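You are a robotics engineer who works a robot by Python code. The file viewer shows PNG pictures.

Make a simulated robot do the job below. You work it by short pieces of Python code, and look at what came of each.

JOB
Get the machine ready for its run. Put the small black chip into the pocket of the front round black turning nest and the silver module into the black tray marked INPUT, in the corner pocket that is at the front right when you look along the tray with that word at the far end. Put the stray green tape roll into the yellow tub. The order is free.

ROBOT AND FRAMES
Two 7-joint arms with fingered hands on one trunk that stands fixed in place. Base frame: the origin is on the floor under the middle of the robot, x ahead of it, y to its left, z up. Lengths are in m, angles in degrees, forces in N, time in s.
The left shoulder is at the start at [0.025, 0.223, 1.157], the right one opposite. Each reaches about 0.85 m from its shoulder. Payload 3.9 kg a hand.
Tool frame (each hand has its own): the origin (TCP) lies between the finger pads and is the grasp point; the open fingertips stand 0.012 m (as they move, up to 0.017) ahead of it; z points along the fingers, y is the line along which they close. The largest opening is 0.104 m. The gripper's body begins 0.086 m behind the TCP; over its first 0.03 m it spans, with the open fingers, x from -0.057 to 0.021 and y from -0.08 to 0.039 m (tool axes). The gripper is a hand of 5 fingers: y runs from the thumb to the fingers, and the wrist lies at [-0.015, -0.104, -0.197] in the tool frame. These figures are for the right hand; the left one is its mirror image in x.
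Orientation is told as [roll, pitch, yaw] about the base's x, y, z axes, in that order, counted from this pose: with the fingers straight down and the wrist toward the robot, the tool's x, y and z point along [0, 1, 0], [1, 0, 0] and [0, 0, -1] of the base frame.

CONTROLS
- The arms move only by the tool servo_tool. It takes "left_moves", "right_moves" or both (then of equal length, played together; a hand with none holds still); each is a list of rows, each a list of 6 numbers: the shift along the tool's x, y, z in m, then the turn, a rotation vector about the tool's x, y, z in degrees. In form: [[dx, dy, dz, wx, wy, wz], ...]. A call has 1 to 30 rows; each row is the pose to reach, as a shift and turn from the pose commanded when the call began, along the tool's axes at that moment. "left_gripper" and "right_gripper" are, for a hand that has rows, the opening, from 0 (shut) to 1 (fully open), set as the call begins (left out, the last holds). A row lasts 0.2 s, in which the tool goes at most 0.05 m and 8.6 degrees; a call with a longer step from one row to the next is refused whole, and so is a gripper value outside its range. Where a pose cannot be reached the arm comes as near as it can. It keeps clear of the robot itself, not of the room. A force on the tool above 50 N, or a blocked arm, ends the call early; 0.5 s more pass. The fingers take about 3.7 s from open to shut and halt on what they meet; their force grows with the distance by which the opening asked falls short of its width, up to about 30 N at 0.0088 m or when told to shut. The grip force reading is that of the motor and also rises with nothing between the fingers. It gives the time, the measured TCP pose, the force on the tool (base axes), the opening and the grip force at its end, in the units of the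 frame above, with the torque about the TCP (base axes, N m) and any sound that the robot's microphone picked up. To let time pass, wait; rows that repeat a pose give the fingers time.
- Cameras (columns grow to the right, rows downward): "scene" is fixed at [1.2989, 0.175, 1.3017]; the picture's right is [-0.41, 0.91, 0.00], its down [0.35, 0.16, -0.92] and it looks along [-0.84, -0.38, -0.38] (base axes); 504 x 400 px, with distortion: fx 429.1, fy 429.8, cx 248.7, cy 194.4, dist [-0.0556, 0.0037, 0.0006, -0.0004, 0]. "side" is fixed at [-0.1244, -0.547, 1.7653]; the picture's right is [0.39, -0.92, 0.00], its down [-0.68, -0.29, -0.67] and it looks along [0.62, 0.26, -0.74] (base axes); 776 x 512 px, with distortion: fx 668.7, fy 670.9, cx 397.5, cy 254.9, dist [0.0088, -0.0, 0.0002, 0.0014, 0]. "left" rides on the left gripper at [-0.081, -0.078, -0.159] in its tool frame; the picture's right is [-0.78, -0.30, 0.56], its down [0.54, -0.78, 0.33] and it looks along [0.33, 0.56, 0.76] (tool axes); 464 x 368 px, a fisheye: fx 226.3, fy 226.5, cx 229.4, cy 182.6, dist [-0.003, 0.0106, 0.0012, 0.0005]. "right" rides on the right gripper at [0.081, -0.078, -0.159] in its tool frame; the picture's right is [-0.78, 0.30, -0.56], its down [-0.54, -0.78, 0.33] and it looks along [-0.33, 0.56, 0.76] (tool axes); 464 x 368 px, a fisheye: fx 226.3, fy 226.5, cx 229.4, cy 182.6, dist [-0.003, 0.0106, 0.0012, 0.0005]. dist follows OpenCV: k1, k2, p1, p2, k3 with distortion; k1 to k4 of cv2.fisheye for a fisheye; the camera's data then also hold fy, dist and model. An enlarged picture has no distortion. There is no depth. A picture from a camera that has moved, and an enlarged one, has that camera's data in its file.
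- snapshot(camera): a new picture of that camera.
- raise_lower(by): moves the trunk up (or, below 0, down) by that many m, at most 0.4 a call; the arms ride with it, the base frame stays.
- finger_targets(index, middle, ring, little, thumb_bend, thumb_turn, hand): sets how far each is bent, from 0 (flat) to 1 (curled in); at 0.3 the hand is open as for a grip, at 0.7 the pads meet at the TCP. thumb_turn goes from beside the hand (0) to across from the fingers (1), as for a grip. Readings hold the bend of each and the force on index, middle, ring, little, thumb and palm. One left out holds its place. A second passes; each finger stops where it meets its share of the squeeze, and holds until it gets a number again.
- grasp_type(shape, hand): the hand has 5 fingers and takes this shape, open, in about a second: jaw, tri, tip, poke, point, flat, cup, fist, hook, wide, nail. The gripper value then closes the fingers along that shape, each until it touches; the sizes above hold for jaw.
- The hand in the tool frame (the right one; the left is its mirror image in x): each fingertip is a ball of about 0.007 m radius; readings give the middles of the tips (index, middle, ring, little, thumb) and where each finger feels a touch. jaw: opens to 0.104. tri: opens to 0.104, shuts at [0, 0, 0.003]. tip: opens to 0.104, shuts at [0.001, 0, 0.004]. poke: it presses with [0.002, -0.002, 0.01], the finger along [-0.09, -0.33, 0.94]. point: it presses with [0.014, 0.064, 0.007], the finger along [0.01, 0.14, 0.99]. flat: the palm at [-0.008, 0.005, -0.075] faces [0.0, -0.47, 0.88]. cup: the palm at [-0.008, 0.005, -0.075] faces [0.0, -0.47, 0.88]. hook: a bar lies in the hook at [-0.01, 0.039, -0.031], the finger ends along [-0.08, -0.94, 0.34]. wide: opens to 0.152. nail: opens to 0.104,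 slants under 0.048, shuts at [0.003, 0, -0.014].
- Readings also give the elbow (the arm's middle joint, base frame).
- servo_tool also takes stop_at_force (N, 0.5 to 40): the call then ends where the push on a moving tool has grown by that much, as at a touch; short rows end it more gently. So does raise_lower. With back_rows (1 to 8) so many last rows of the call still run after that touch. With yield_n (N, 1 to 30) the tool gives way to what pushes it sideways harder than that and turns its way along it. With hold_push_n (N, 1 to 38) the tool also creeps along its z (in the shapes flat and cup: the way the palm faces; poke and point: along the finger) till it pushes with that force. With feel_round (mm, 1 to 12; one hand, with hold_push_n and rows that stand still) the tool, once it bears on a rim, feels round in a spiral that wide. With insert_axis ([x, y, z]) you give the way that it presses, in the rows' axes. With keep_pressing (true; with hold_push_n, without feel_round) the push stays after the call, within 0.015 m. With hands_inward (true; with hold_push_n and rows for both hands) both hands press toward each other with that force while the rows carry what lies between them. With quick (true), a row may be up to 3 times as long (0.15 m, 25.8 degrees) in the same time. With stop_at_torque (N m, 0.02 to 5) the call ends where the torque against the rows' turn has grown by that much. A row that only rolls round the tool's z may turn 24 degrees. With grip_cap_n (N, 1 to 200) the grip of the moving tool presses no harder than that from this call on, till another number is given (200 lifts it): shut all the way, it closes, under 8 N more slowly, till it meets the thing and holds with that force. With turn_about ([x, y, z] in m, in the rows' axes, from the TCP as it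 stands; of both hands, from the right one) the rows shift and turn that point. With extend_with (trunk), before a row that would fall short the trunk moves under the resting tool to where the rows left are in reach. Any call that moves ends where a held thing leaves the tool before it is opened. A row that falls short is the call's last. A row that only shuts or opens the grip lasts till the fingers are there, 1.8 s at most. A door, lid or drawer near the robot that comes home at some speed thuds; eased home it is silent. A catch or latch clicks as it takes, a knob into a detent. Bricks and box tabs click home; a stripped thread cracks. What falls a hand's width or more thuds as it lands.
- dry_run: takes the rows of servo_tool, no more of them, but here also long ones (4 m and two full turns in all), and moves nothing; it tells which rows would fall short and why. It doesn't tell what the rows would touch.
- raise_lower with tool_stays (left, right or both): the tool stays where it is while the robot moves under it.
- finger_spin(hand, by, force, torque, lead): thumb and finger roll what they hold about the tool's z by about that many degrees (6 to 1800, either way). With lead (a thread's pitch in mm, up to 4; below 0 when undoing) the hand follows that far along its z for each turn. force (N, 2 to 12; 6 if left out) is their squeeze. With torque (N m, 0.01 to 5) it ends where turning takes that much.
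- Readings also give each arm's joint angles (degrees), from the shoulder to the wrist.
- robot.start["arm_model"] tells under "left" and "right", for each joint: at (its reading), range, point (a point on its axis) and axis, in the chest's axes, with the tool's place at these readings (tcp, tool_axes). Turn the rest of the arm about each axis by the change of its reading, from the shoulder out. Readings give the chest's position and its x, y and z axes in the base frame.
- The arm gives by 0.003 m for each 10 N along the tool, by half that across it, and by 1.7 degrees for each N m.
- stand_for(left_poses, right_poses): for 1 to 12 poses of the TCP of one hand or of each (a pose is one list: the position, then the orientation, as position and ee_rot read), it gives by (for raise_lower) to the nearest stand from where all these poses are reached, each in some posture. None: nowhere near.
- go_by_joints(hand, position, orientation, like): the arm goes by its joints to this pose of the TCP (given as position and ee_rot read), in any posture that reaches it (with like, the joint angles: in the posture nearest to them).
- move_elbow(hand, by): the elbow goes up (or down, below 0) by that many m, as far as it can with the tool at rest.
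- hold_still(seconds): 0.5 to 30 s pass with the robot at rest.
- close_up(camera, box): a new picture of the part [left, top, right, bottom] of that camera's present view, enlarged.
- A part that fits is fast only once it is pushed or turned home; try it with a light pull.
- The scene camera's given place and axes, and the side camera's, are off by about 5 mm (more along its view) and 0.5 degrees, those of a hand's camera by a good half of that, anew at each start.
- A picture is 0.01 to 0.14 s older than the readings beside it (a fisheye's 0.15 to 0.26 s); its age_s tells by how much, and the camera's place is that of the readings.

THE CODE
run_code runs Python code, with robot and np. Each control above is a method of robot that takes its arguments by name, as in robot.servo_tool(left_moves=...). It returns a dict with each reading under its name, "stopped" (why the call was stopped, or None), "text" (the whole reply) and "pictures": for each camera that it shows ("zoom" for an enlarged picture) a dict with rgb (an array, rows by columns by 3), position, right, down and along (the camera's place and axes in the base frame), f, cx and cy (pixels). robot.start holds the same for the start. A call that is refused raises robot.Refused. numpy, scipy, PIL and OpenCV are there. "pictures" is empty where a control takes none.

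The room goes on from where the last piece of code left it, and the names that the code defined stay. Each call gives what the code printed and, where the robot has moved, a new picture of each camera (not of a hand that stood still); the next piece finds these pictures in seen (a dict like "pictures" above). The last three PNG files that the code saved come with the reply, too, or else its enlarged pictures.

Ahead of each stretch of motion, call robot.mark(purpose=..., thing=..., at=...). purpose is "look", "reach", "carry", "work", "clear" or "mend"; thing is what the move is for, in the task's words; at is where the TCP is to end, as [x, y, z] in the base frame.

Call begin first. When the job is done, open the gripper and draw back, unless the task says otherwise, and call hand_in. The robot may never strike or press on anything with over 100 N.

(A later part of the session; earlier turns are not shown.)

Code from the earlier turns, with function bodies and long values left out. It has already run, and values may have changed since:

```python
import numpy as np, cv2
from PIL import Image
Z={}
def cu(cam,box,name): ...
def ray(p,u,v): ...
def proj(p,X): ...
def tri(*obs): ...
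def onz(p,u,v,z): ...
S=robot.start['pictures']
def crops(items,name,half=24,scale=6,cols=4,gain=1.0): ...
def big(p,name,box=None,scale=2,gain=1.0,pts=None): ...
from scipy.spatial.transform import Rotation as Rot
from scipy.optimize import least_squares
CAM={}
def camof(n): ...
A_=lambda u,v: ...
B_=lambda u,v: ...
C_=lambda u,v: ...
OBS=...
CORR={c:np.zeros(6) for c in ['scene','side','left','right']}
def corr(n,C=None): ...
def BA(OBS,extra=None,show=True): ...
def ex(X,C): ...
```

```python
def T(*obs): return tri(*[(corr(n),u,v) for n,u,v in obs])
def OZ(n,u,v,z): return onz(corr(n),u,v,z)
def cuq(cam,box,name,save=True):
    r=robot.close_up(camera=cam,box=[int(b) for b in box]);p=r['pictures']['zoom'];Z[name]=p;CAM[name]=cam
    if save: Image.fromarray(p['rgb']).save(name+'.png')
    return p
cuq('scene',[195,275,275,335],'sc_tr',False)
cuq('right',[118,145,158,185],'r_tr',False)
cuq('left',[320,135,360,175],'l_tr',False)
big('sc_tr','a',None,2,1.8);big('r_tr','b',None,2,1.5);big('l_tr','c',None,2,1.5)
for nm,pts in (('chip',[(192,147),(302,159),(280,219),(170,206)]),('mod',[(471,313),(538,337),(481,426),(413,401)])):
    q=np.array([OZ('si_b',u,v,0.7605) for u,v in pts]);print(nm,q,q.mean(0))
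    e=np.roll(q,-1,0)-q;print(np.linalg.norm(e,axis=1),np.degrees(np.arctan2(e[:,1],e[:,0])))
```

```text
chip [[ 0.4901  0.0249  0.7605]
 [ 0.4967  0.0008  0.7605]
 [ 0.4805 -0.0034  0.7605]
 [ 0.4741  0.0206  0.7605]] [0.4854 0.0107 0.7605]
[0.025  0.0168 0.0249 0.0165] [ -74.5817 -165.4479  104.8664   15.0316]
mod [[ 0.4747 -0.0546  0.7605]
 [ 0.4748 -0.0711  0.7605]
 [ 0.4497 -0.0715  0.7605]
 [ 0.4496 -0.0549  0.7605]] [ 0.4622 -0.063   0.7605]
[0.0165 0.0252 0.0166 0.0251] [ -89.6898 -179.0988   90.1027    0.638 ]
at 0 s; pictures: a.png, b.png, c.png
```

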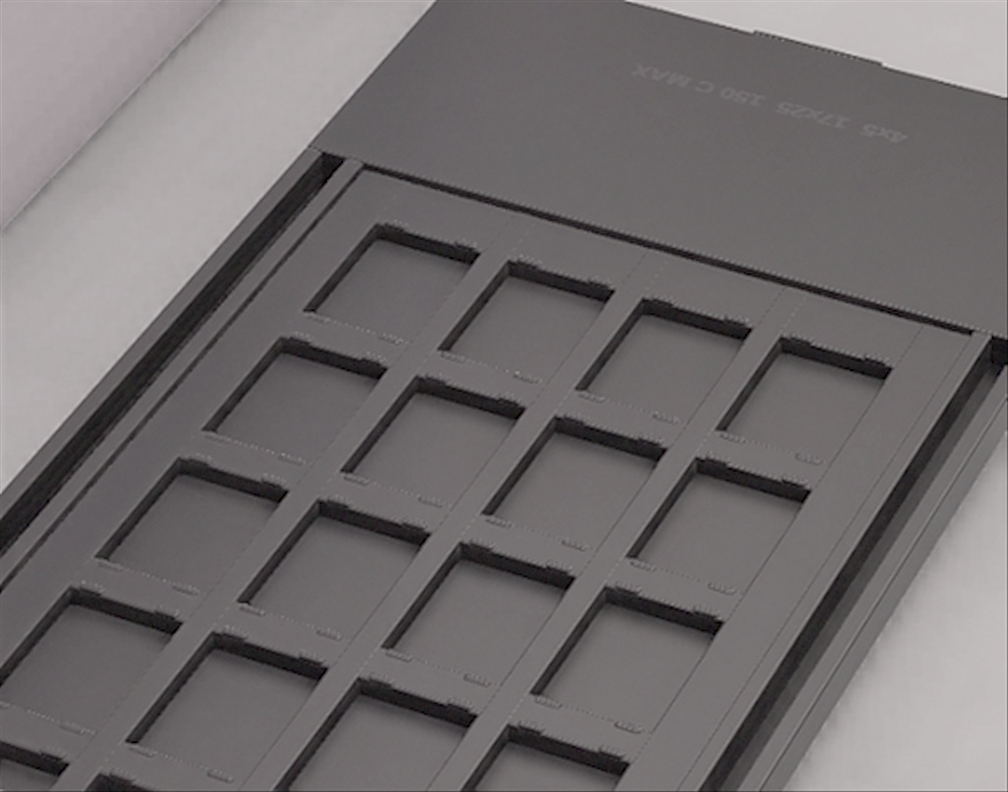

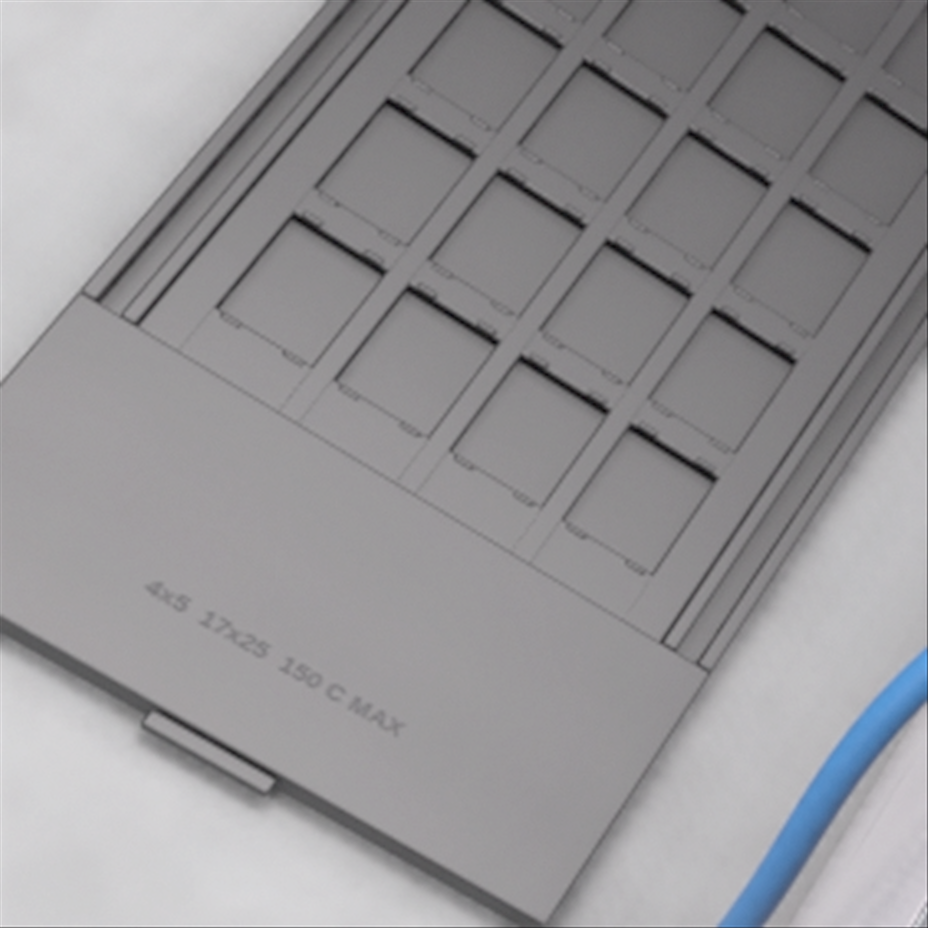

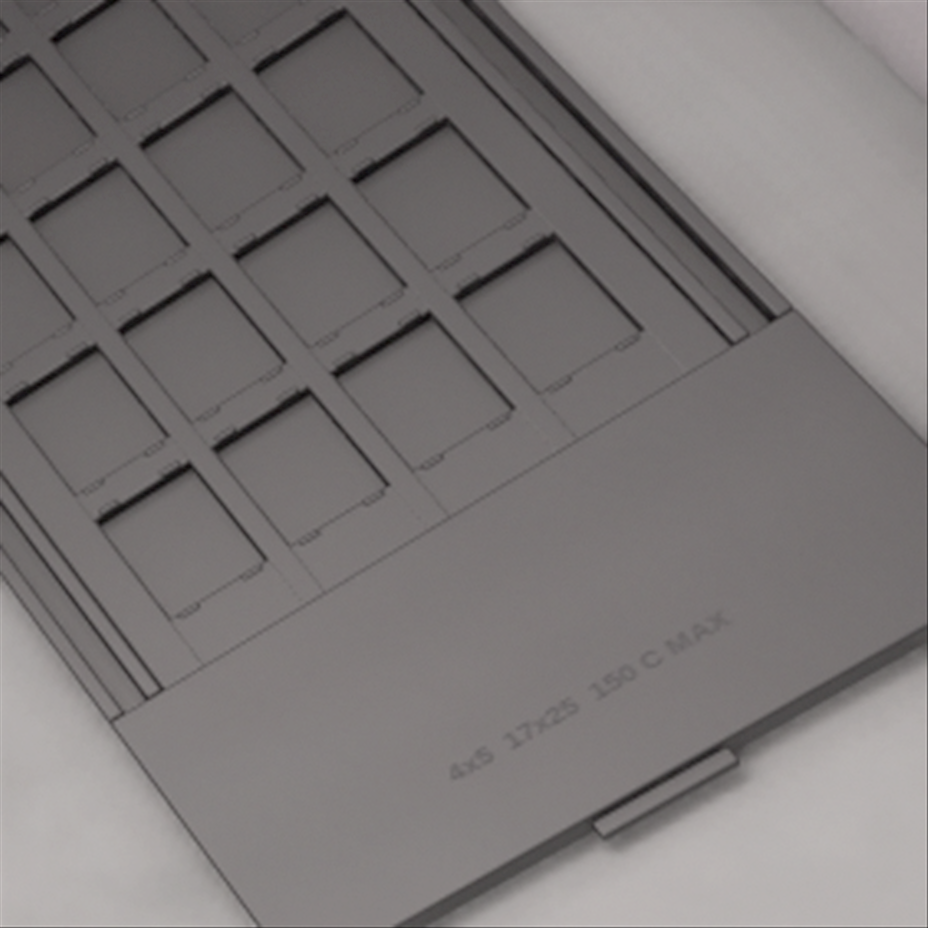

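```python
h=lambda n,u,v:(n,u/2,v/2)
OBS.update({
'pkNR':[h('sc_tr',377,224),h('r_tr',653,572),h('l_tr',644,330)],
'pkNL':[h('sc_tr',481,251),h('r_tr',564,520),h('l_tr',541,392)],
'pkFL':[h('sc_tr',409,342),h('r_tr',631,424),h('l_tr',453,297)],
'pkFR':[h('sc_tr',303,311),h('r_tr',718,476),h('l_tr',555,236)],
'p4NR':[h('sc_tr',780,338),h('r_tr',310,364),h('l_tr',268,561)],
'p4NL':[h('sc_tr',892,370),h('r_tr',216,308),h('l_tr',171,619)],
'p4FR':[h('sc_tr',717,432),h('r_tr',386,270),h('l_tr',191,464)],
})
def ex(X,C):
    r=[]
    for g in (['trayNL','trayNR','trayFL','trayFR'],['nsFL','nsFR','nsNL','nsNR'],['ds1','ds2','ds3'],['npFL','npFR','npNL','npNR'],['nbFL','nbFR','nbNR'],['pkNR','pkNL','pkFL','pkFR','p4NR','p4NL','p4FR']):
        z=np.array([X[k][2] for k in g]);r+=list((z-z.mean())/0.0003)
    return r
P=BA(OBS,ex,False)
for k in P: print(k,P[k])
print('pocket',np.mean([P[k] for k in ['pkNR','pkNL','pkFL','pkFR']],0))
# tub corners
for nm,a,b in (('FL',(318,88),(148,198)),('FR',(520,186),(81,176)),('NR',(408,388),(211,146)),('NL',(198,270),(283,164))):
    print('tub',nm,T(('si_tub',*a),('sc_tub',*b)))
print('sensor top',T(('si_nest2',408,388),B_(536,124)),T(('si_nest2',425,352),B_(487,152)),T(('si_nest2',522,361),B_(354,93)),T(('si_nest2',505,398),B_(406,64)))
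cuq('scene',[340,318,400,368],'sc_tape');cuq('side',[210,205,270,255],'si_tape');
big('Sside','a',None,2)
```

```text
chipdot [0.4932 0.0036 0.7601]
moddot [ 0.4526 -0.0682  0.7601]
tscrew [ 0.3722 -0.1022  0.7578]
trayNL [ 0.5446 -0.065   0.7643]
trayNR [ 0.5446 -0.1998  0.764 ]
trayFL [ 0.8589 -0.0663  0.7642]
trayFR [ 0.8586 -0.1997  0.7642]
nsFL [ 0.7098 -0.3012  0.9772]
nsFR [ 0.71   -0.3372  0.9772]
nsNL [ 0.6728 -0.3015  0.9772]
nsNR [ 0.6734 -0.3375  0.9771]
npFL [ 0.7085 -0.3057  0.9767]
npFR [ 0.7086 -0.3334  0.9767]
npNL [ 0.6744 -0.3054  0.9767]
npNR [ 0.6745 -0.3334  0.9766]
nbFL [ 0.7051 -0.3094  0.972 ]
nbFR [ 0.7052 -0.3292  0.972 ]
nbNR [ 0.6787 -0.3287  0.9723]
ds1 [ 0.816  -0.415   0.9512]
ds2 [ 0.7836 -0.4151  0.9511]
ds3 [ 0.6936 -0.4144  0.9512]
pkNR [ 0.6223 -0.1802  0.7627]
pkNL [ 0.6222 -0.1604  0.7628]
pkFL [ 0.6494 -0.1602  0.7627]
pkFR [ 0.6492 -0.1801  0.7627]
p4NR [ 0.6225 -0.1053  0.7625]
p4NL [ 0.6226 -0.0853  0.7624]
p4FR [ 0.6493 -0.1051  0.7624]
pocket [ 0.6358 -0.1702  0.7627]
tub FL (array([ 0.5274, -0.6094,  0.9961]), [0.0009, 0.0009])
tub FR (array([ 0.5092, -0.6871,  0.9973]), [0.0002, 0.0002])
tub NR (array([ 0.4076, -0.6634,  0.9964]), [0.0007, 0.0007])
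tub NL (array([ 0.4257, -0.5839,  0.9971]), [0.0, 0.0])
sensor top (array([ 0.6448, -0.3374,  0.9789]), [0.0002, 0.0002]) (array([ 0.6552, -0.3371,  0.9791]), [0.0001, 0.0001]) (array([ 0.6555, -0.3563,  0.9837]), [0.0, 0.0]) (array([ 0.6448, -0.3566,  0.9837]), [0.0, 0.0])
at 0 s; pictures: sc_tape.png, si_tape.png, a.png
```

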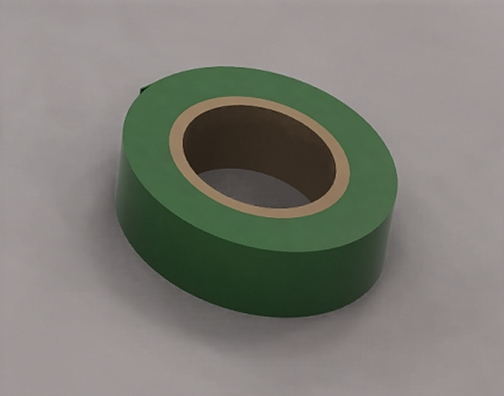

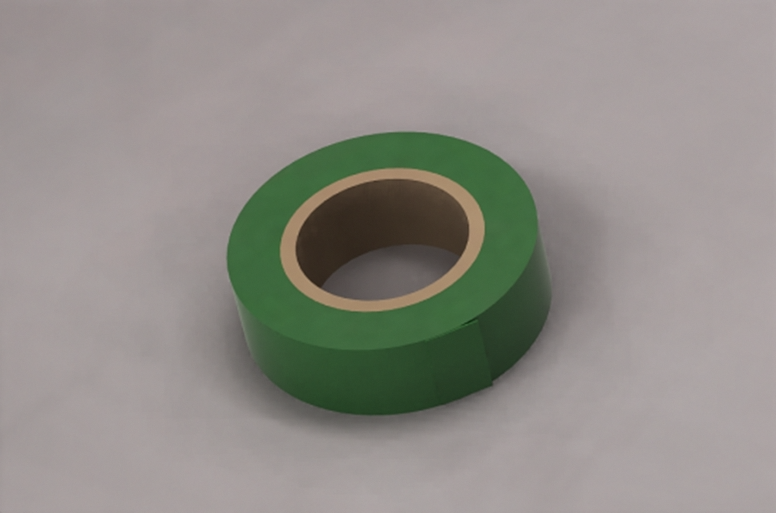

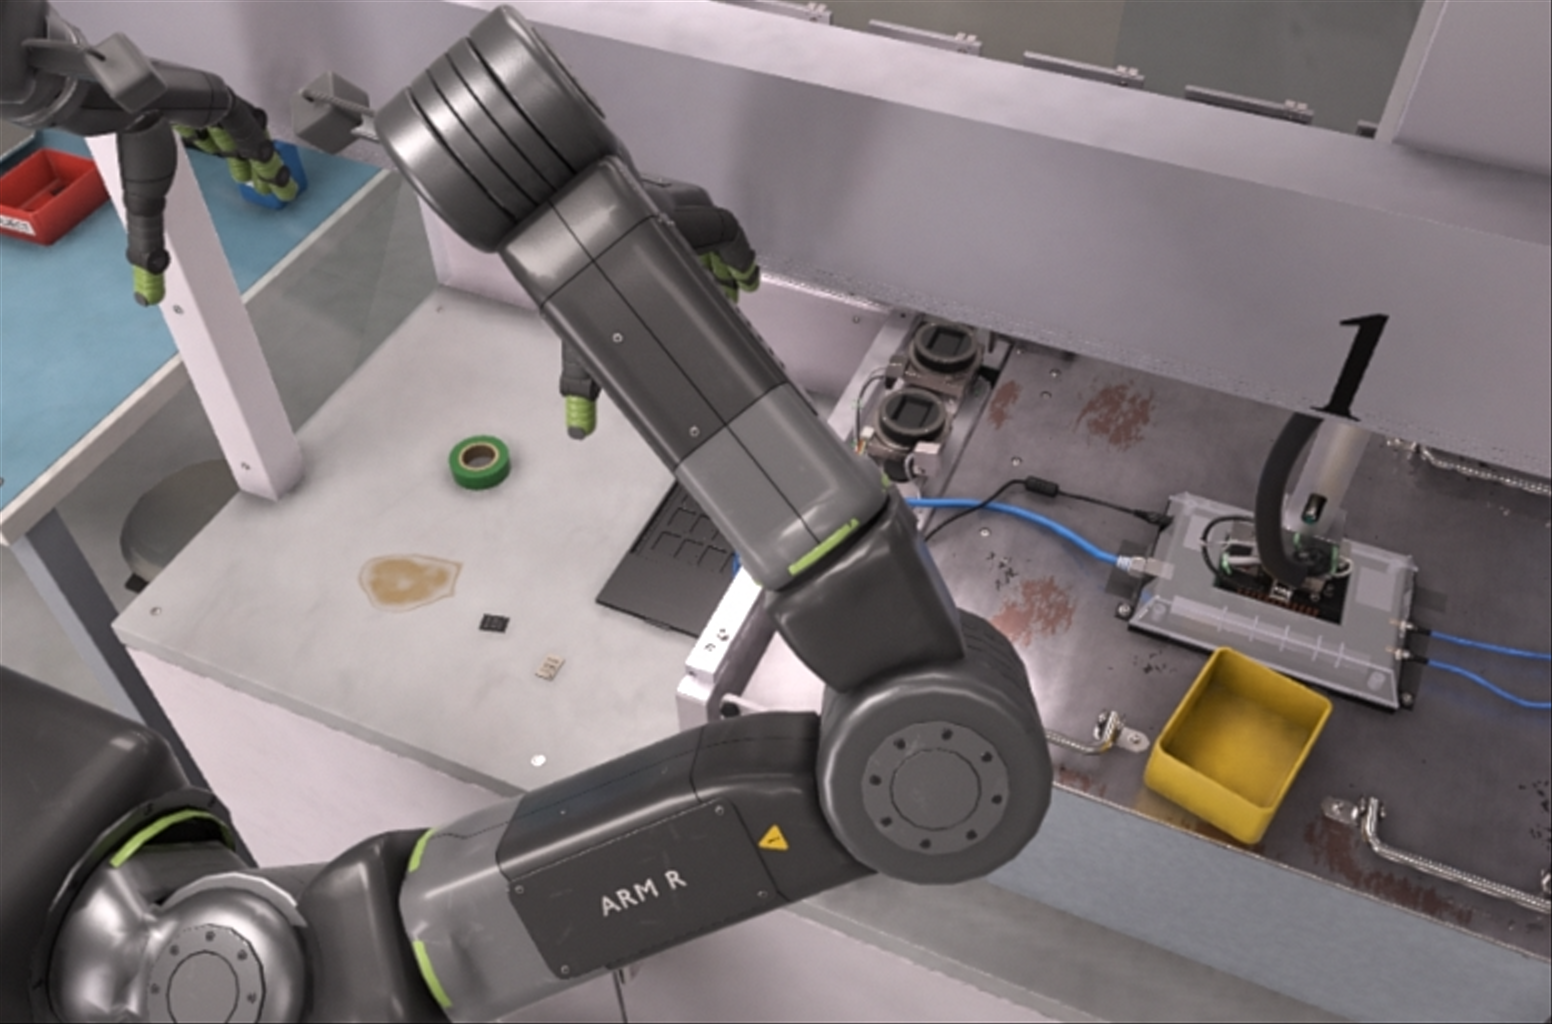

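```python
print('tape top',T(('sc_tape',259.5,157),('si_tape',382.5,239.5)))
c=T(('sc_tape',259.5,157),('si_tape',382.5,239.5))[0]
for n,u,v in (('sc_tape',122,135),('sc_tape',398,182),('sc_tape',290,252),('si_tape',227,260),('si_tape',539,220),('si_tape',400,131)):
    print(np.linalg.norm(OZ(n,u,v,c[2])-c))
def xz(n,u,v):
    o,d=ray(corr(n),u,v);return o[[0,2]],d[[0,2]]/np.linalg.norm(d[[0,2]]),np.degrees(np.arctan2(d[2],d[0]))
for a in (('si_nest',350,68),('si_nest',770,178),('r_nest',150,7),('r_nest',460,252),('l_nest',5,262),('l_nest',325,3),('Sscene',100,37),('Sscene',300,44),('Sscene',480,52),('Sside',776,123),('Sside',400,38),('Sside',600,56)):
    print(a,xz(*a))
big('Sscene','a',None,3,1.3);big('Sleft','b',None,3,1.1);big('Sright','c',None,3,1.1)
```

```text
tape top (array([0.6564, 0.1321, 0.7755]), [0.0003, 0.0003])
0.03099561288865316
0.031127976128019687
0.03059974595087785
0.03067814458837703
0.03153519681286408
0.03120053769895002
('si_nest', 350, 68) (array([-0.1203,  1.7664]), array([ 0.7659, -0.6429]), np.float64(-40.00989826748817))
('si_nest', 770, 178) (array([-0.1203,  1.7664]), array([ 0.7662, -0.6426]), np.float64(-39.98772922483172))
('r_nest', 150, 7) (array([0.2784, 1.4451]), array([ 0.7398, -0.6728]), np.float64(-42.285470801714254))
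('r_nest', 460, 252) (array([0.2784, 1.4451]), array([ 0.7403, -0.6723]), np.float64(-42.24290256735225))
('l_nest', 5, 262) (array([0.2881, 1.4299]), array([ 0.7525, -0.6586]), np.float64(-41.19020747787771))
('l_nest', 325, 3) (array([0.2881, 1.4299]), array([ 0.7524, -0.6587]), np.float64(-41.20341276048869))
('Sscene', 100, 37) (array([1.3008, 1.3044]), array([-0.9987, -0.0505]), np.float64(-177.10747530102353))
('Sscene', 300, 44) (array([1.3008, 1.3044]), array([-0.9985, -0.0554]), np.float64(-176.82179740192143))
('Sscene', 480, 52) (array([1.3008, 1.3044]), array([-0.9985, -0.0555]), np.float64(-176.81647587250444))
('Sside', 776, 123) (array([-0.1203,  1.7664]), array([ 0.8501, -0.5266]), np.float64(-31.77728669698809))
('Sside', 400, 38) (array([-0.1203,  1.7664]), array([ 0.8514, -0.5246]), np.float64(-31.638087748692016))
('Sside', 600, 56) (array([-0.1203,  1.7664]), array([ 0.8685, -0.4957]), np.float64(-29.715766359499263))
at 0 s; pictures: a.png, b.png, c.png
```

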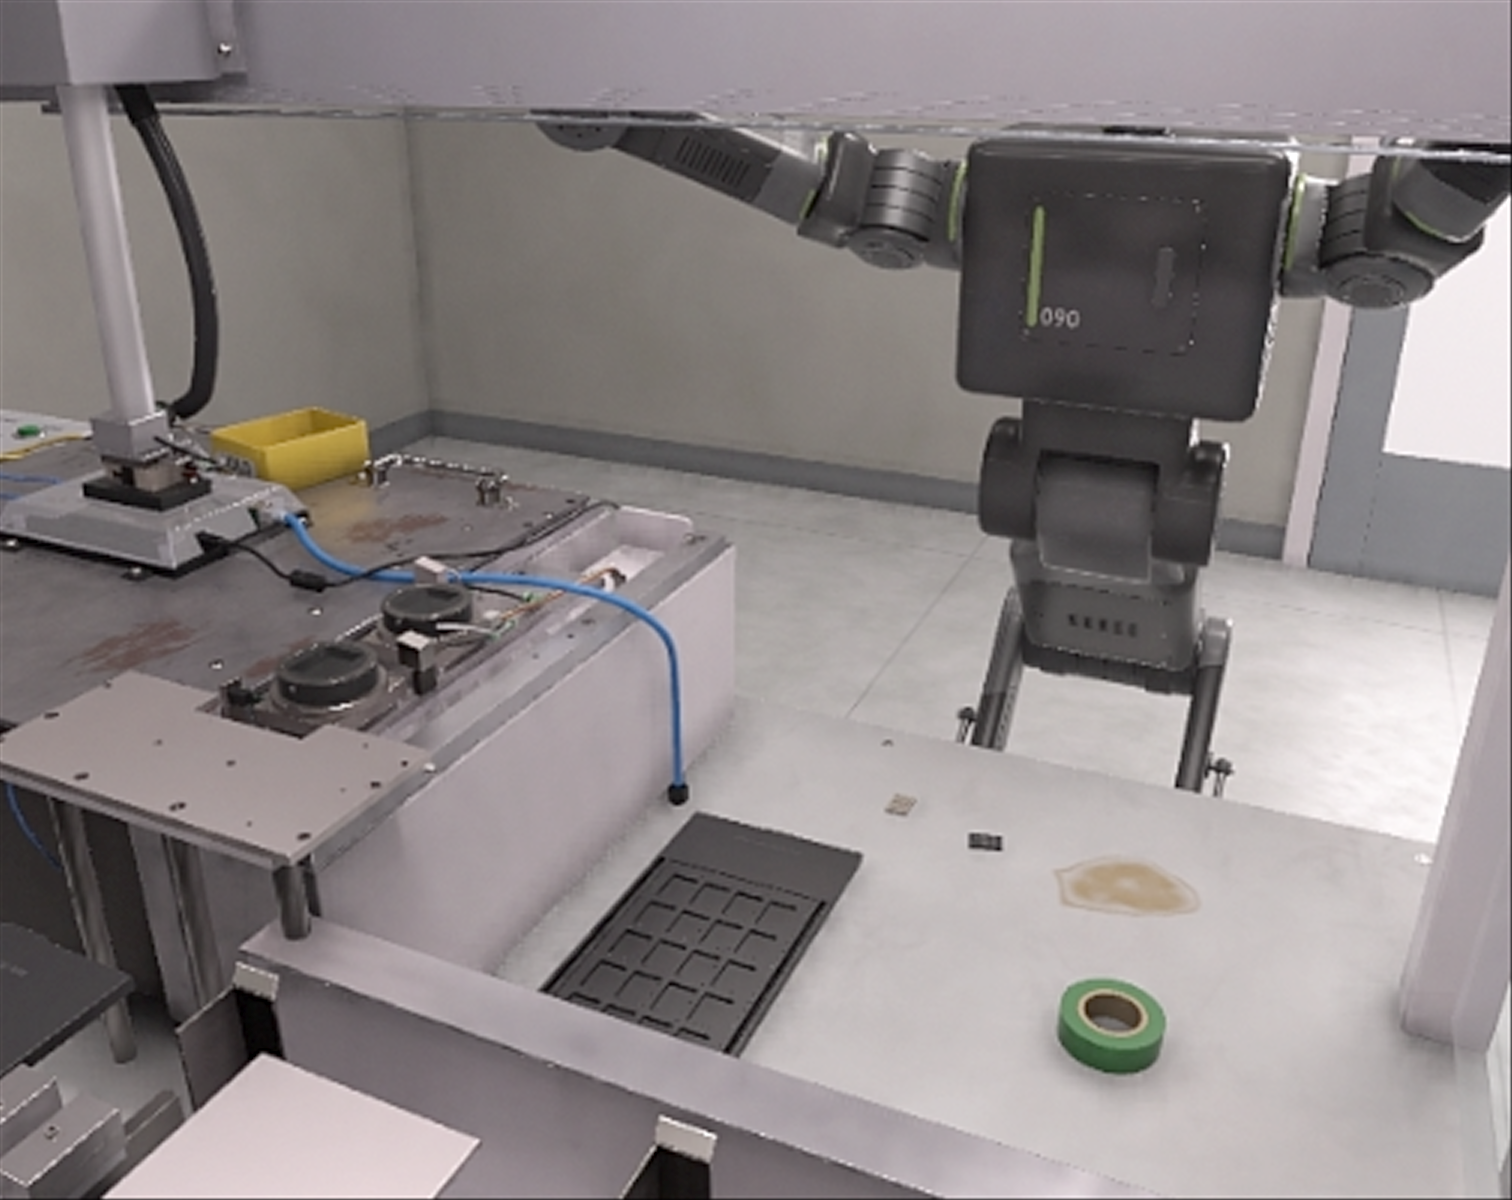

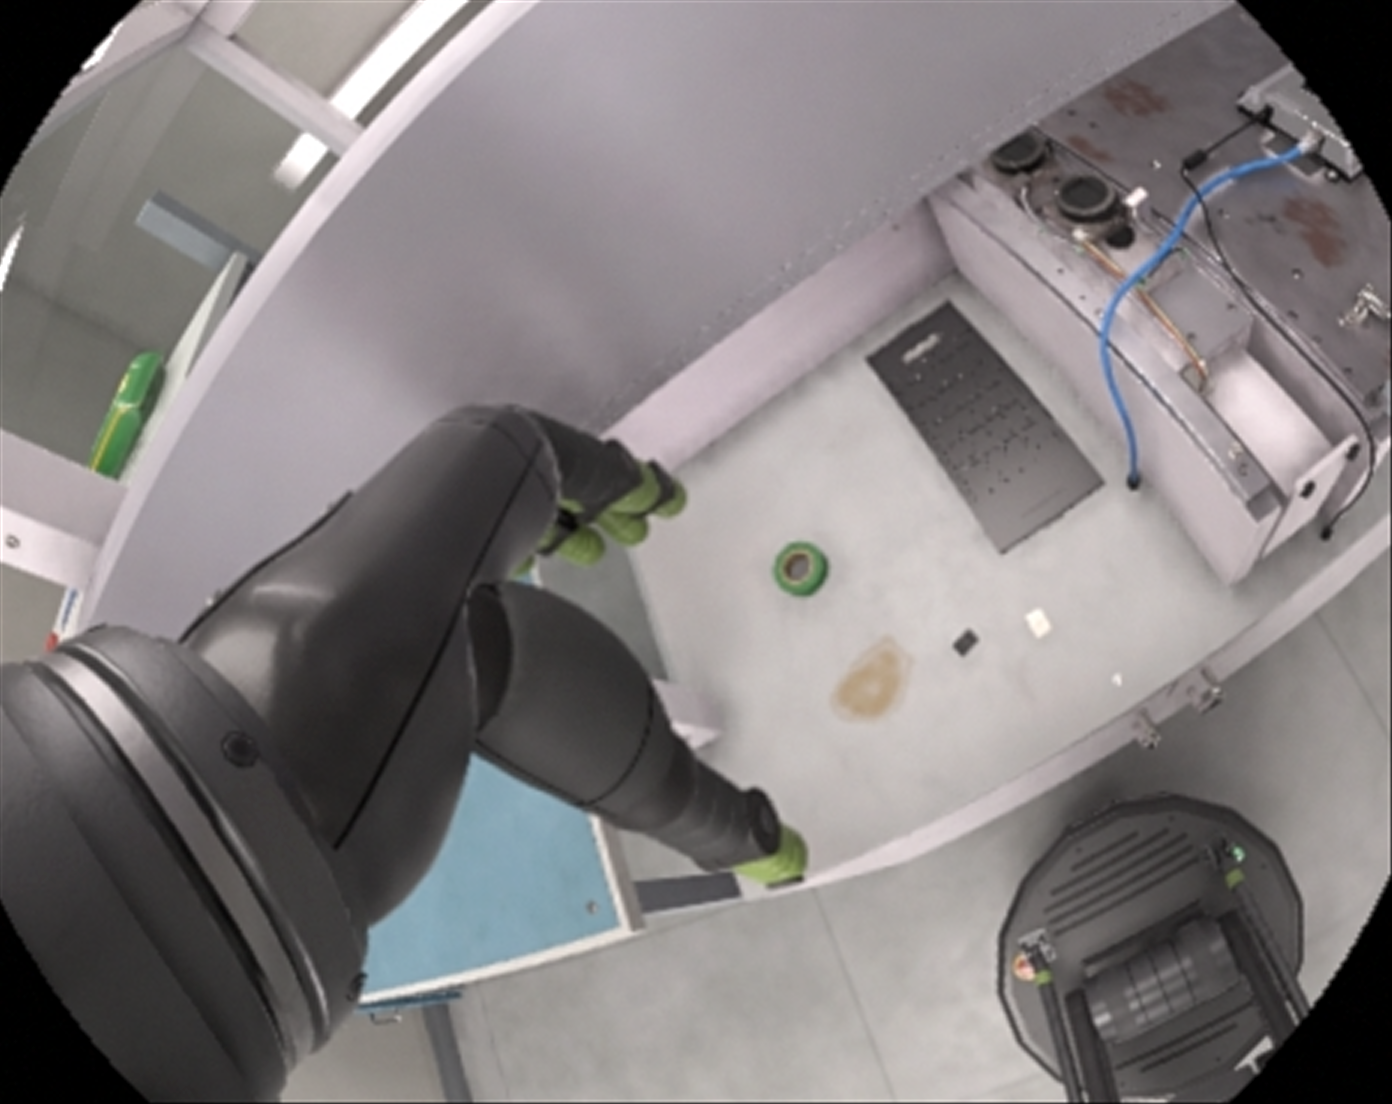

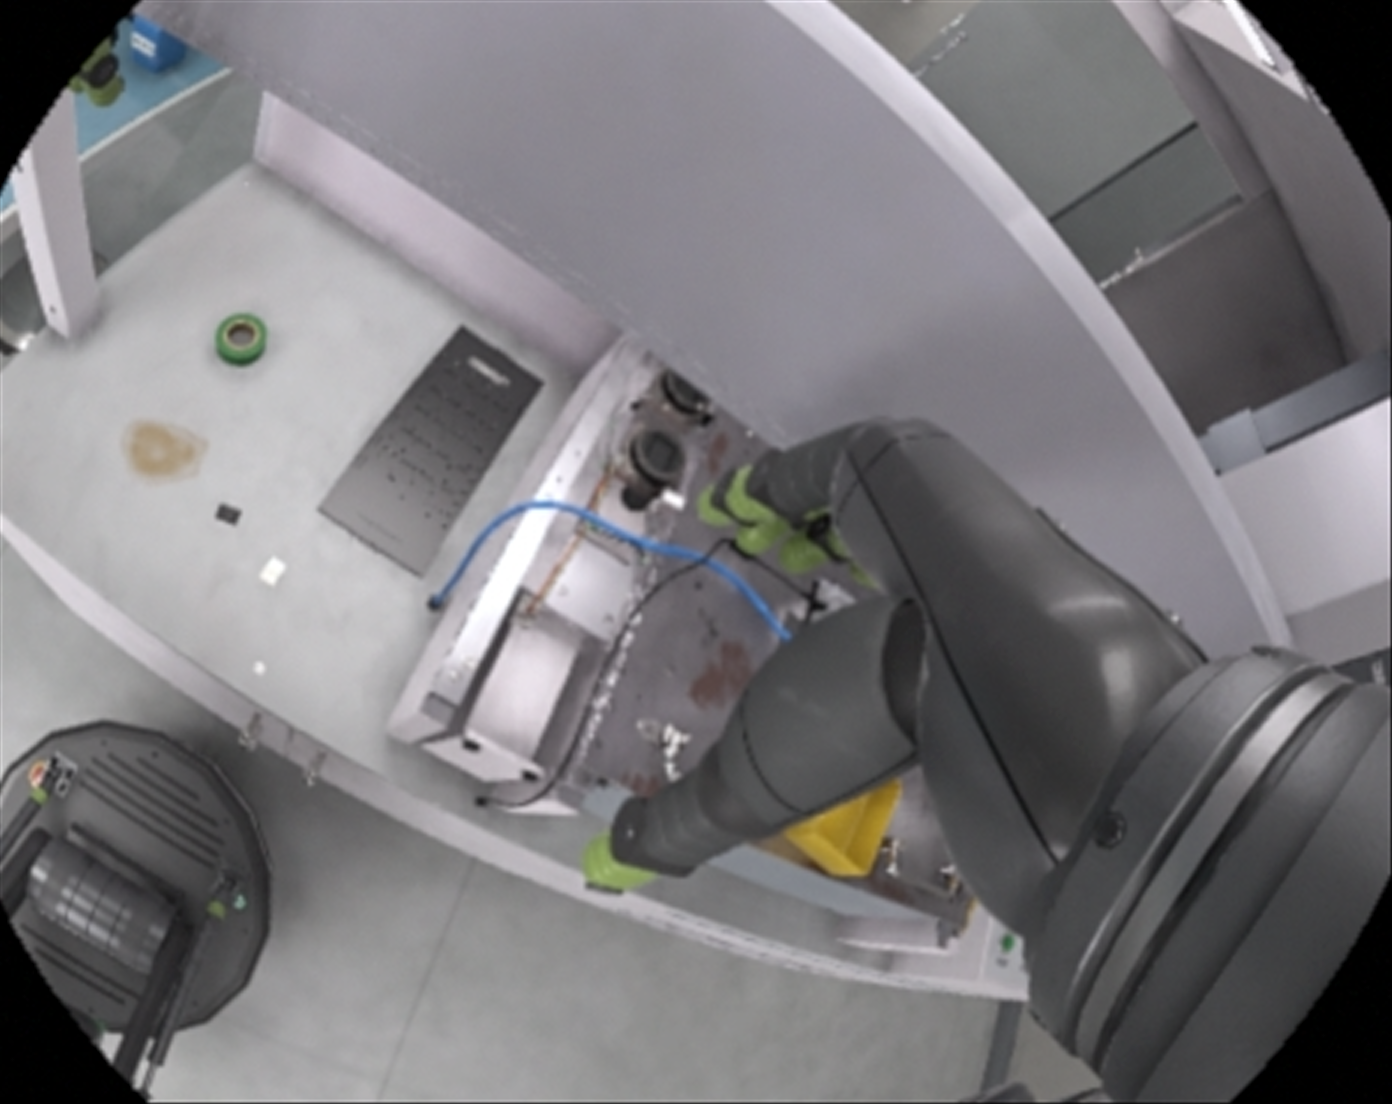

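```python
def sf(hand,*poses):
    try:
        r=robot.stand_for(**{hand+'_poses':[list(map(float,p)) for p in poses]})
        return r['text']
    except robot.Refused as e: return 'REF '+str(e)
tests=[('right',[.691,-.319,.975,0,0,0]),('right',[.691,-.319,.975,0,0,90]),('right',[.691,-.319,.975,0,0,-90]),('left',[.691,-.319,.975,0,0,-90]),('left',[.691,-.319,.975,0,0,0]),
('right',[.485,.011,.76,0,0,15]),('right',[.485,.011,.76,0,0,105]),('right',[.485,.011,.76,0,0,-75]),
('right',[.462,-.063,.76,0,0,0]),('right',[.462,-.063,.76,0,0,90]),('right',[.462,-.063,.76,0,0,-90]),('left',[.462,-.063,.76,0,0,0]),('left',[.462,-.063,.76,0,0,-90]),
('right',[.636,-.17,.76,0,0,0]),('right',[.636,-.17,.76,0,0,90]),('right',[.636,-.17,.76,0,0,-90]),('left',[.636,-.17,.76,0,0,0]),('left',[.636,-.17,.76,0,0,-90]),
('right',[.656,.132,.772,0,0,0]),('right',[.656,.132,.772,0,0,30]),('right',[.656,.132,.772,0,-15,30]),('left',[.656,.132,.772,0,0,0]),('right',[.467,-.636,.98,0,0,-13]),('left',[.467,-.636,1.0,0,0,-60])]
for hd,p in tests: print(hd,p,sf(hd,p))
print(robot.dry_run(right_moves=[[0,0,0.2,0,0,0],[-0.07,0.33,0.31,0,0,0]]))
```

```text
right [0.691, -0.319, 0.975, 0, 0, 0] by: -0.1
right [0.691, -0.319, 0.975, 0, 0, 90] by: None
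right [0.691, -0.319, 0.975, 0, 0, -90] by: None
left [0.691, -0.319, 0.975, 0, 0, -90] by: None
left [0.691, -0.319, 0.975, 0, 0, 0] by: None
right [0.485, 0.011, 0.76, 0, 0, 15] by: 0.0
right [0.485, 0.011, 0.76, 0, 0, 105] by: -0.1
right [0.485, 0.011, 0.76, 0, 0, -75] by: -0.1
right [0.462, -0.063, 0.76, 0, 0, 0] by: 0.0
right [0.462, -0.063, 0.76, 0, 0, 90] by: 0.0
right [0.462, -0.063, 0.76, 0, 0, -90] by: -0.1
left [0.462, -0.063, 0.76, 0, 0, 0] by: 0.0
left [0.462, -0.063, 0.76, 0, 0, -90] by: -0.1
right [0.636, -0.17, 0.76, 0, 0, 0] by: -0.1
right [0.636, -0.17, 0.76, 0, 0, 90] by: -0.2
right [0.636, -0.17, 0.76, 0, 0, -90] by: -0.2
left [0.636, -0.17, 0.76, 0, 0, 0] by: -0.2
left [0.636, -0.17, 0.76, 0, 0, -90] by: None
right [0.656, 0.132, 0.772, 0, 0, 0] by: None
right [0.656, 0.132, 0.772, 0, 0, 30] by: -0.1
right [0.656, 0.132, 0.772, 0, -15, 30] by: -0.1
left [0.656, 0.132, 0.772, 0, 0, 0] by: -0.1
right [0.467, -0.636, 0.98, 0, 0, -13] by: 0.0
left [0.467, -0.636, 1.0, 0, 0, -60] by: None
{'stopped': None, 'text': 'every row is in reach\nright fingertips at the last pose, as now bent (base frame): [[0.744, -0.316, 0.974], [0.745, -0.333, 0.973], [0.745, -0.35, 0.977], [0.743, -0.365, 0.996], [0.627, -0.322, 0.975]]', 'every row is in reach': '', 'right fingertips at the last pose, as now bent (base frame)': [[0.744, -0.316, 0.974], [0.745, -0.333, 0.973], [0.745, -0.35, 0.977], [0.743, -0.365, 0.996], [0.627, -0.322, 0.975]], 'pictures': {}}
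at 0 s; pictures: scene, side
```

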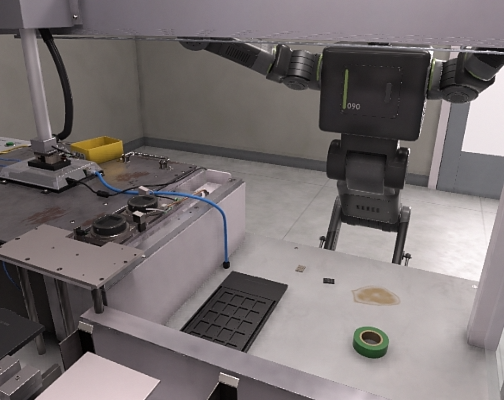

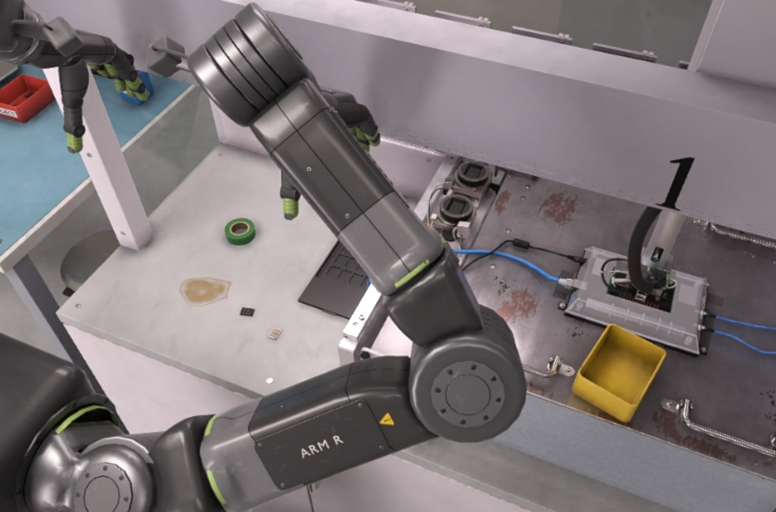

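```python
t3=lambda n,u,v:(n,u/3,v/3)
print('hose base',T(('sc_a',123,108),('l_tray',367,318),('r_tray',269,433)))
print('wall near top corner',T(t3('Sscene',735,546),t3('Sleft',1256,528),t3('Sright',414,712)))
print('wall near bottom', OZ(*t3('Sleft',1232,586),0.757),OZ(*t3('Sright',387,730),0.757))
print('wall far bottom',OZ('l_tray',165,101,0.757),OZ('r_tray',443,180,0.757))
print('post',OZ('Sside',138,251,0.757),OZ('Sside',120,244,0.757),OZ('Sside',152,236,0.757))
print('table corner',OZ('Sside',56,312,0.757))
# hose curve from blue pixels
def blue(n):
    im=Z[n]['rgb'].astype(int);m=(im[...,2]-im[...,0]>55)&(im[...,2]>90);return m
cuq('scene',[150,180,250,280],'sc_hose',False)
cuq('left',[345,60,425,170],'l_hose',False)
cuq('right',[135,150,225,215],'r_hose',False)
g=np.stack(np.meshgrid(np.arange(.45,.7,.002),np.arange(-.36,-.15,.002),np.arange(.76,1.05,.002),indexing='ij'),-1).reshape(-1,3)
ok=np.ones(len(g),bool)
for n in ('sc_hose','l_hose','r_hose'):
    m=blue(n);uv=np.round(proj(corr(n),g)).astype(int)
    ins=(uv[:,0]>=0)&(uv[:,0]<m.shape[1])&(uv[:,1]>=0)&(uv[:,1]<m.shape[0])
    o=np.zeros(len(g),bool);o[ins]=m[uv[ins,1],uv[ins,0]];ok&=o
HOSE=g[ok];print(len(HOSE))
for z in np.arange(.77,1.02,.02):
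    q=HOSE[(abs(HOSE[:,2]-z)<.005)&(HOSE[:,1]>-.25)]
    if len(q): print(round(z,2),q.mean(0),q[:,1].max())
for y in np.arange(-.35,-.2,.02):
    q=HOSE[(abs(HOSE[:,1]-y)<.005)&(HOSE[:,2]>.94)]
    if len(q): print(round(y,2),q.mean(0),q[:,2].max())
big('sc_hose','a',None,2);big('l_hose','b',None,2);big('r_hose','c',None,2)
```

```text
hose base (array([ 0.5261, -0.225 ,  0.7629]), [0.0005, 0.0008, 0.0004])
wall near top corner (array([ 0.385 , -0.2391,  0.9203]), [0.0025, 0.0004, 0.0022])
wall near bottom [ 0.3848 -0.2468  0.757 ] [ 0.3866 -0.241   0.757 ]
wall far bottom [ 0.901  -0.2415  0.757 ] [ 0.9033 -0.2427  0.757 ]
post [0.5335 0.3011 0.757 ] [0.5351 0.3477 0.757 ] [0.58  0.301 0.757]
table corner [0.3447 0.3449 0.757 ]
1163
0.77 [ 0.5267 -0.2247  0.774 ] -0.22399999999999987
0.79 [ 0.5274 -0.2247  0.7903] -0.22199999999999986
0.81 [ 0.5272 -0.2247  0.8102] -0.22399999999999987
0.83 [ 0.5275 -0.2247  0.83  ] -0.22199999999999986
0.85 [ 0.5296 -0.2239  0.8498] -0.22199999999999986
0.87 [ 0.5326 -0.2228  0.8701] -0.21999999999999986
0.89 [ 0.5384 -0.2212  0.8902] -0.21999999999999986
0.91 [ 0.5486 -0.2212  0.9102] -0.21799999999999986
0.93 [ 0.5653 -0.2268  0.9301] -0.22199999999999986
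0.95 [ 0.584  -0.244   0.9493] -0.23599999999999988
-0.35 [ 0.6091 -0.3495  0.9572] 0.9600000000000002
-0.33 [ 0.6039 -0.3299  0.9577] 0.9600000000000002
-0.31 [ 0.6009 -0.3099  0.9585] 0.9600000000000002
-0.29 [ 0.5984 -0.2899  0.9587] 0.9620000000000002
-0.27 [ 0.5948 -0.2699  0.957 ] 0.9600000000000002
-0.25 [ 0.5874 -0.25    0.9518] 0.9560000000000002
-0.23 [ 0.5755 -0.2328  0.9415] 0.9440000000000002
at 0 s; pictures: a.png, b.png, c.png
```

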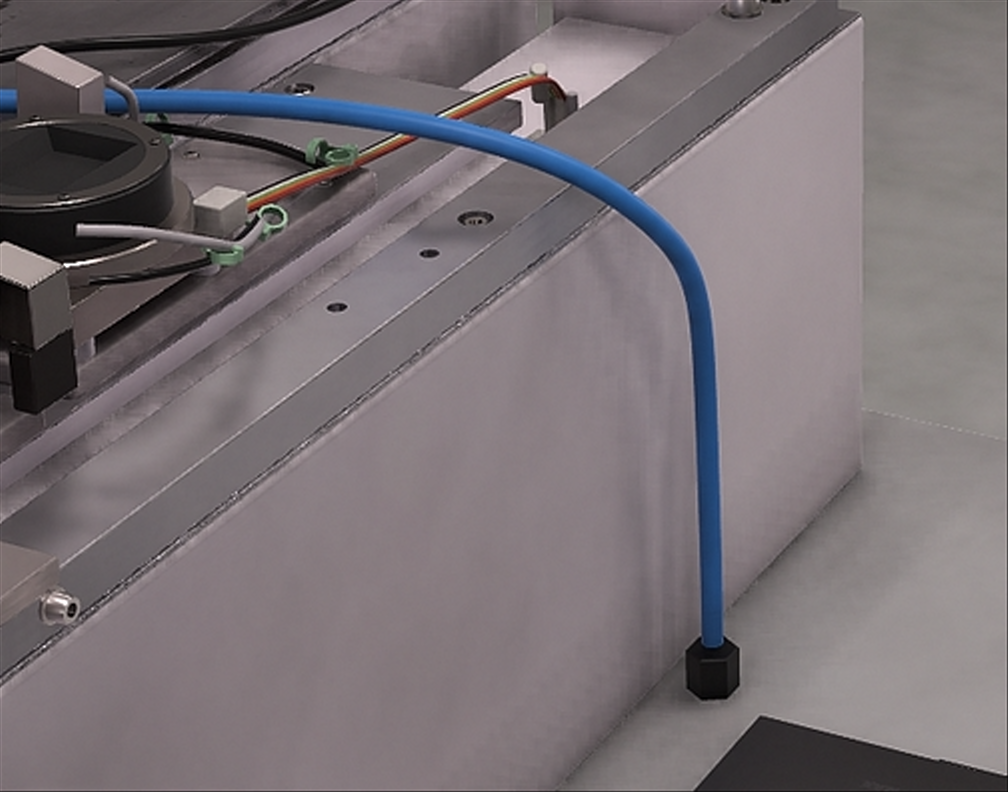

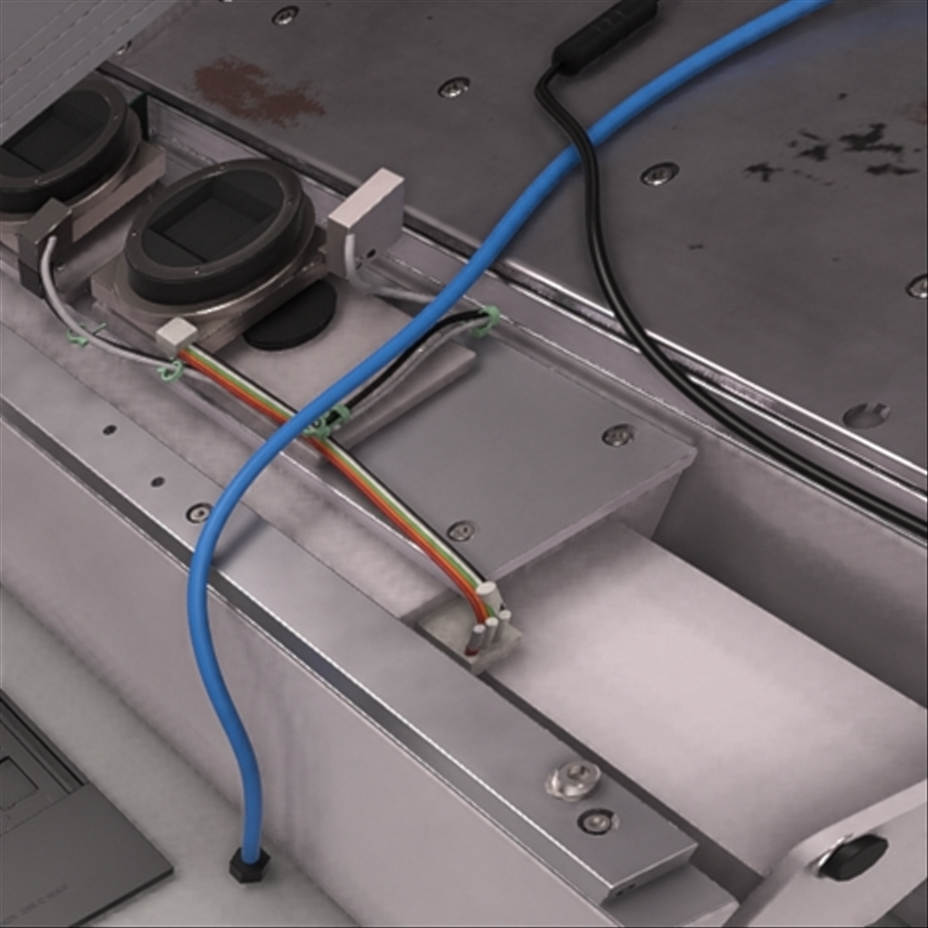

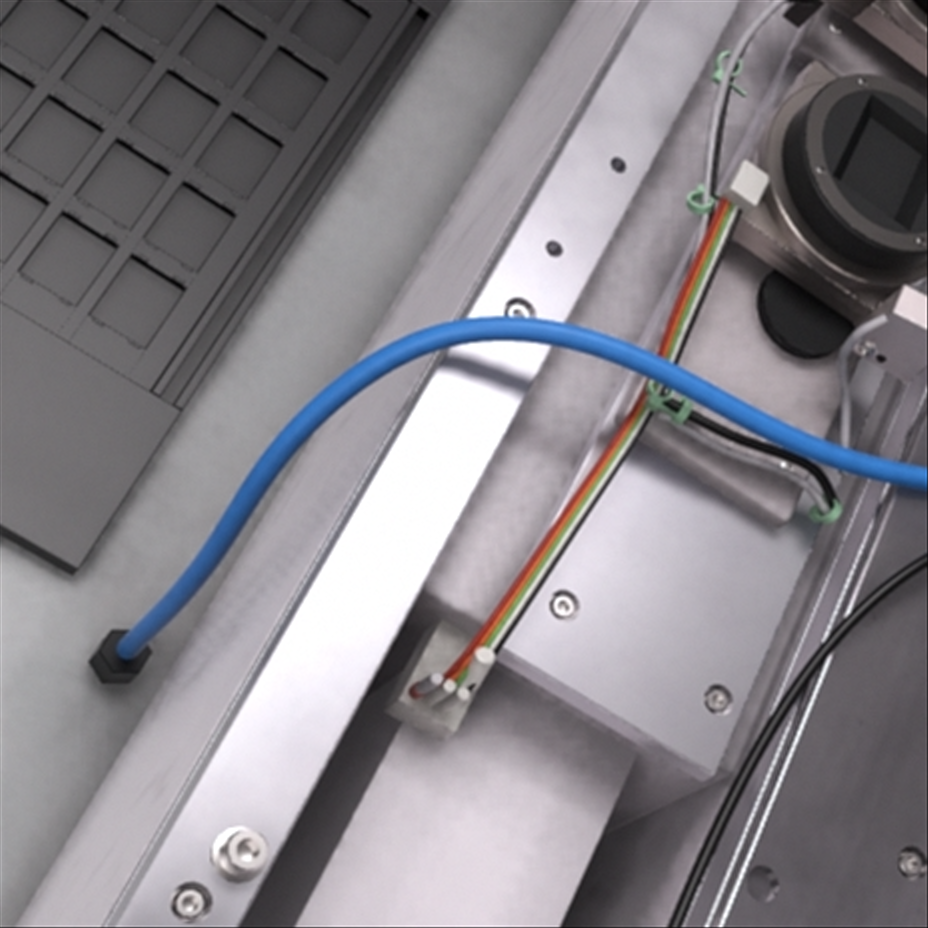

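```python
R0=np.array([[0,1,0],[1,0,0],[0,0,-1]],float).T
def RPY(r,p,y): return Rot.from_euler('xyz',[r,p,y],degrees=True).as_matrix()@R0
def toRPY(R): return Rot.from_matrix(R@R0.T).as_euler('xyz',degrees=True)
AM=robot.start['arm_model']
def FK(hand,q,cpos,cax):
    m=AM[hand];Rm=np.eye(3);t=np.zeros(3);pts=[];axs=[]
    for i in range(7):
        a=np.array(m['axis'][i]);p=np.array(m['point'][i])
        pts.append(Rm@p+t);axs.append(Rm@a)
        Ri=Rot.from_rotvec(a/np.linalg.norm(a)*np.radians(q[i]-m['at'][i])).as_matrix()
        t=Rm@(p-Ri@p)+t;Rm=Rm@Ri
    C=np.array(cax).T
    return C@(Rm@np.array(m['tcp'])+t)+cpos, C@Rm@np.array(m['tool_axes']).T, np.array(pts)@C.T+cpos, np.array(axs)@C.T
st=robot.start
for hd in('left','right'):
    p,R,pts,axs=FK(hd,st[hd+'_joint angles'],np.array(st['chest position']),st['chest axes']);print(p,toRPY(R));print(pts);print(axs)
def linedist(n,u,v,p0,a):
    o,d=ray(corr(n),u,v);nn=np.cross(d,a);dist=(o-p0)@nn/np.linalg.norm(nn)
    s=np.linalg.lstsq(np.stack([d,-a],1),p0-o,rcond=None)[0];return round(abs(dist),4),round(s[1],4)
for u,v in ((1255,650),(1040,900),(1030,1000),(1330,680),(1050,1090),(1200,660)):
    print(u,v,linedist('Sright',u/3,v/3,pts[5],axs[6]))
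for u,v in ((497,260),(620,155),(673,467),(800,385),(750,580),(880,490)):
    print('fore',u,v,linedist('Sside',u/2,v/2,pts[5],-axs[4]))
for u,v in ((378,120),(505,5),(610,130),(480,248),(440,55)):
    o,d=ray(corr('Sside'),u/2,v/2);w=pts[5]-o;print('wr',np.linalg.norm(w-(w@d)*d),linedist('Sside',u/2,v/2,pts[5],axs[5]))
cuq('side',[0,0,200,160],'si_lh')
cuq('side',[270,185,315,230],'si_th')
big('Sside','a',[130,0,560,460],2,1.3,proj(corr('Sside'),np.vstack([pts,pts[5]+np.outer(np.linspace(-.05,.05,5),axs[5])])))
```

```text
[0.3661 0.0448 1.2714] [ 0.0517 -0.0078  0.0792]
[[0.0249 0.1535 1.1567]
 [0.0249 0.223  1.1568]
 [0.0951 0.2632 1.2126]
 [0.2611 0.3394 1.3526]
 [0.2711 0.2525 1.3987]
 [0.2616 0.0594 1.4687]
 [0.2947 0.0596 1.4247]]
[[-0.     -1.      0.    ]
 [-0.6229 -0.      0.7822]
 [-0.7141 -0.4084 -0.5686]
 [ 0.6904 -0.276  -0.6687]
 [ 0.0462  0.9393 -0.34  ]
 [ 0.7859  0.176   0.5928]
 [-0.6019 -0.0015  0.7985]]
[ 0.3558 -0.2516  1.2865] [-0.0199  0.0259 -0.082 ]
[[ 0.0249 -0.1536  1.1567]
 [ 0.0249 -0.2231  1.1567]
 [ 0.0731 -0.3029  1.1878]
 [ 0.1924 -0.4789  1.276 ]
 [ 0.2191 -0.4191  1.3501]
 [ 0.2515 -0.2663  1.4838]
 [ 0.2845 -0.2664  1.4399]]
[[-0.     -1.      0.    ]
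 [ 0.5408  0.0001 -0.8411]
 [ 0.4909 -0.812   0.3156]
 [-0.8052 -0.2847  0.5201]
 [ 0.1576  0.743   0.6506]
 [-0.6551  0.5716 -0.4941]
 [ 0.6015 -0.0011 -0.7989]]
1255 650 (np.float64(0.0293), np.float64(0.0865))
1040 900 (np.float64(0.0158), np.float64(0.0978))
1030 1000 (np.float64(0.0264), np.float64(0.0861))
1330 680 (np.float64(0.0292), np.float64(0.0748))
1050 1090 (np.float64(0.032), np.float64(0.0737))
1200 660 (np.float64(0.0253), np.float64(0.0948))
fore 497 260 (np.float64(0.0288), np.float64(0.0369))
fore 620 155 (np.float64(0.0339), np.float64(0.0358))
fore 673 467 (np.float64(0.0275), np.float64(0.1424))
fore 800 385 (np.float64(0.0331), np.float64(0.1492))
fore 750 580 (np.float64(0.0328), np.float64(0.1982))
fore 880 490 (np.float64(0.032), np.float64(0.2036))
wr 0.04166261727498521 (np.float64(0.0303), np.float64(0.029))
wr 0.0474503379537841 (np.float64(0.0317), np.float64(-0.0353))
wr 0.045168369951611574 (np.float64(0.0263), np.float64(-0.0368))
wr 0.04258391385750494 (np.float64(0.0288), np.float64(0.0318))
wr 0.0336368848455345 (np.float64(0.0333), np.float64(-0.0048))
at 0 s; pictures: si_lh.png, si_th.png, a.png
```

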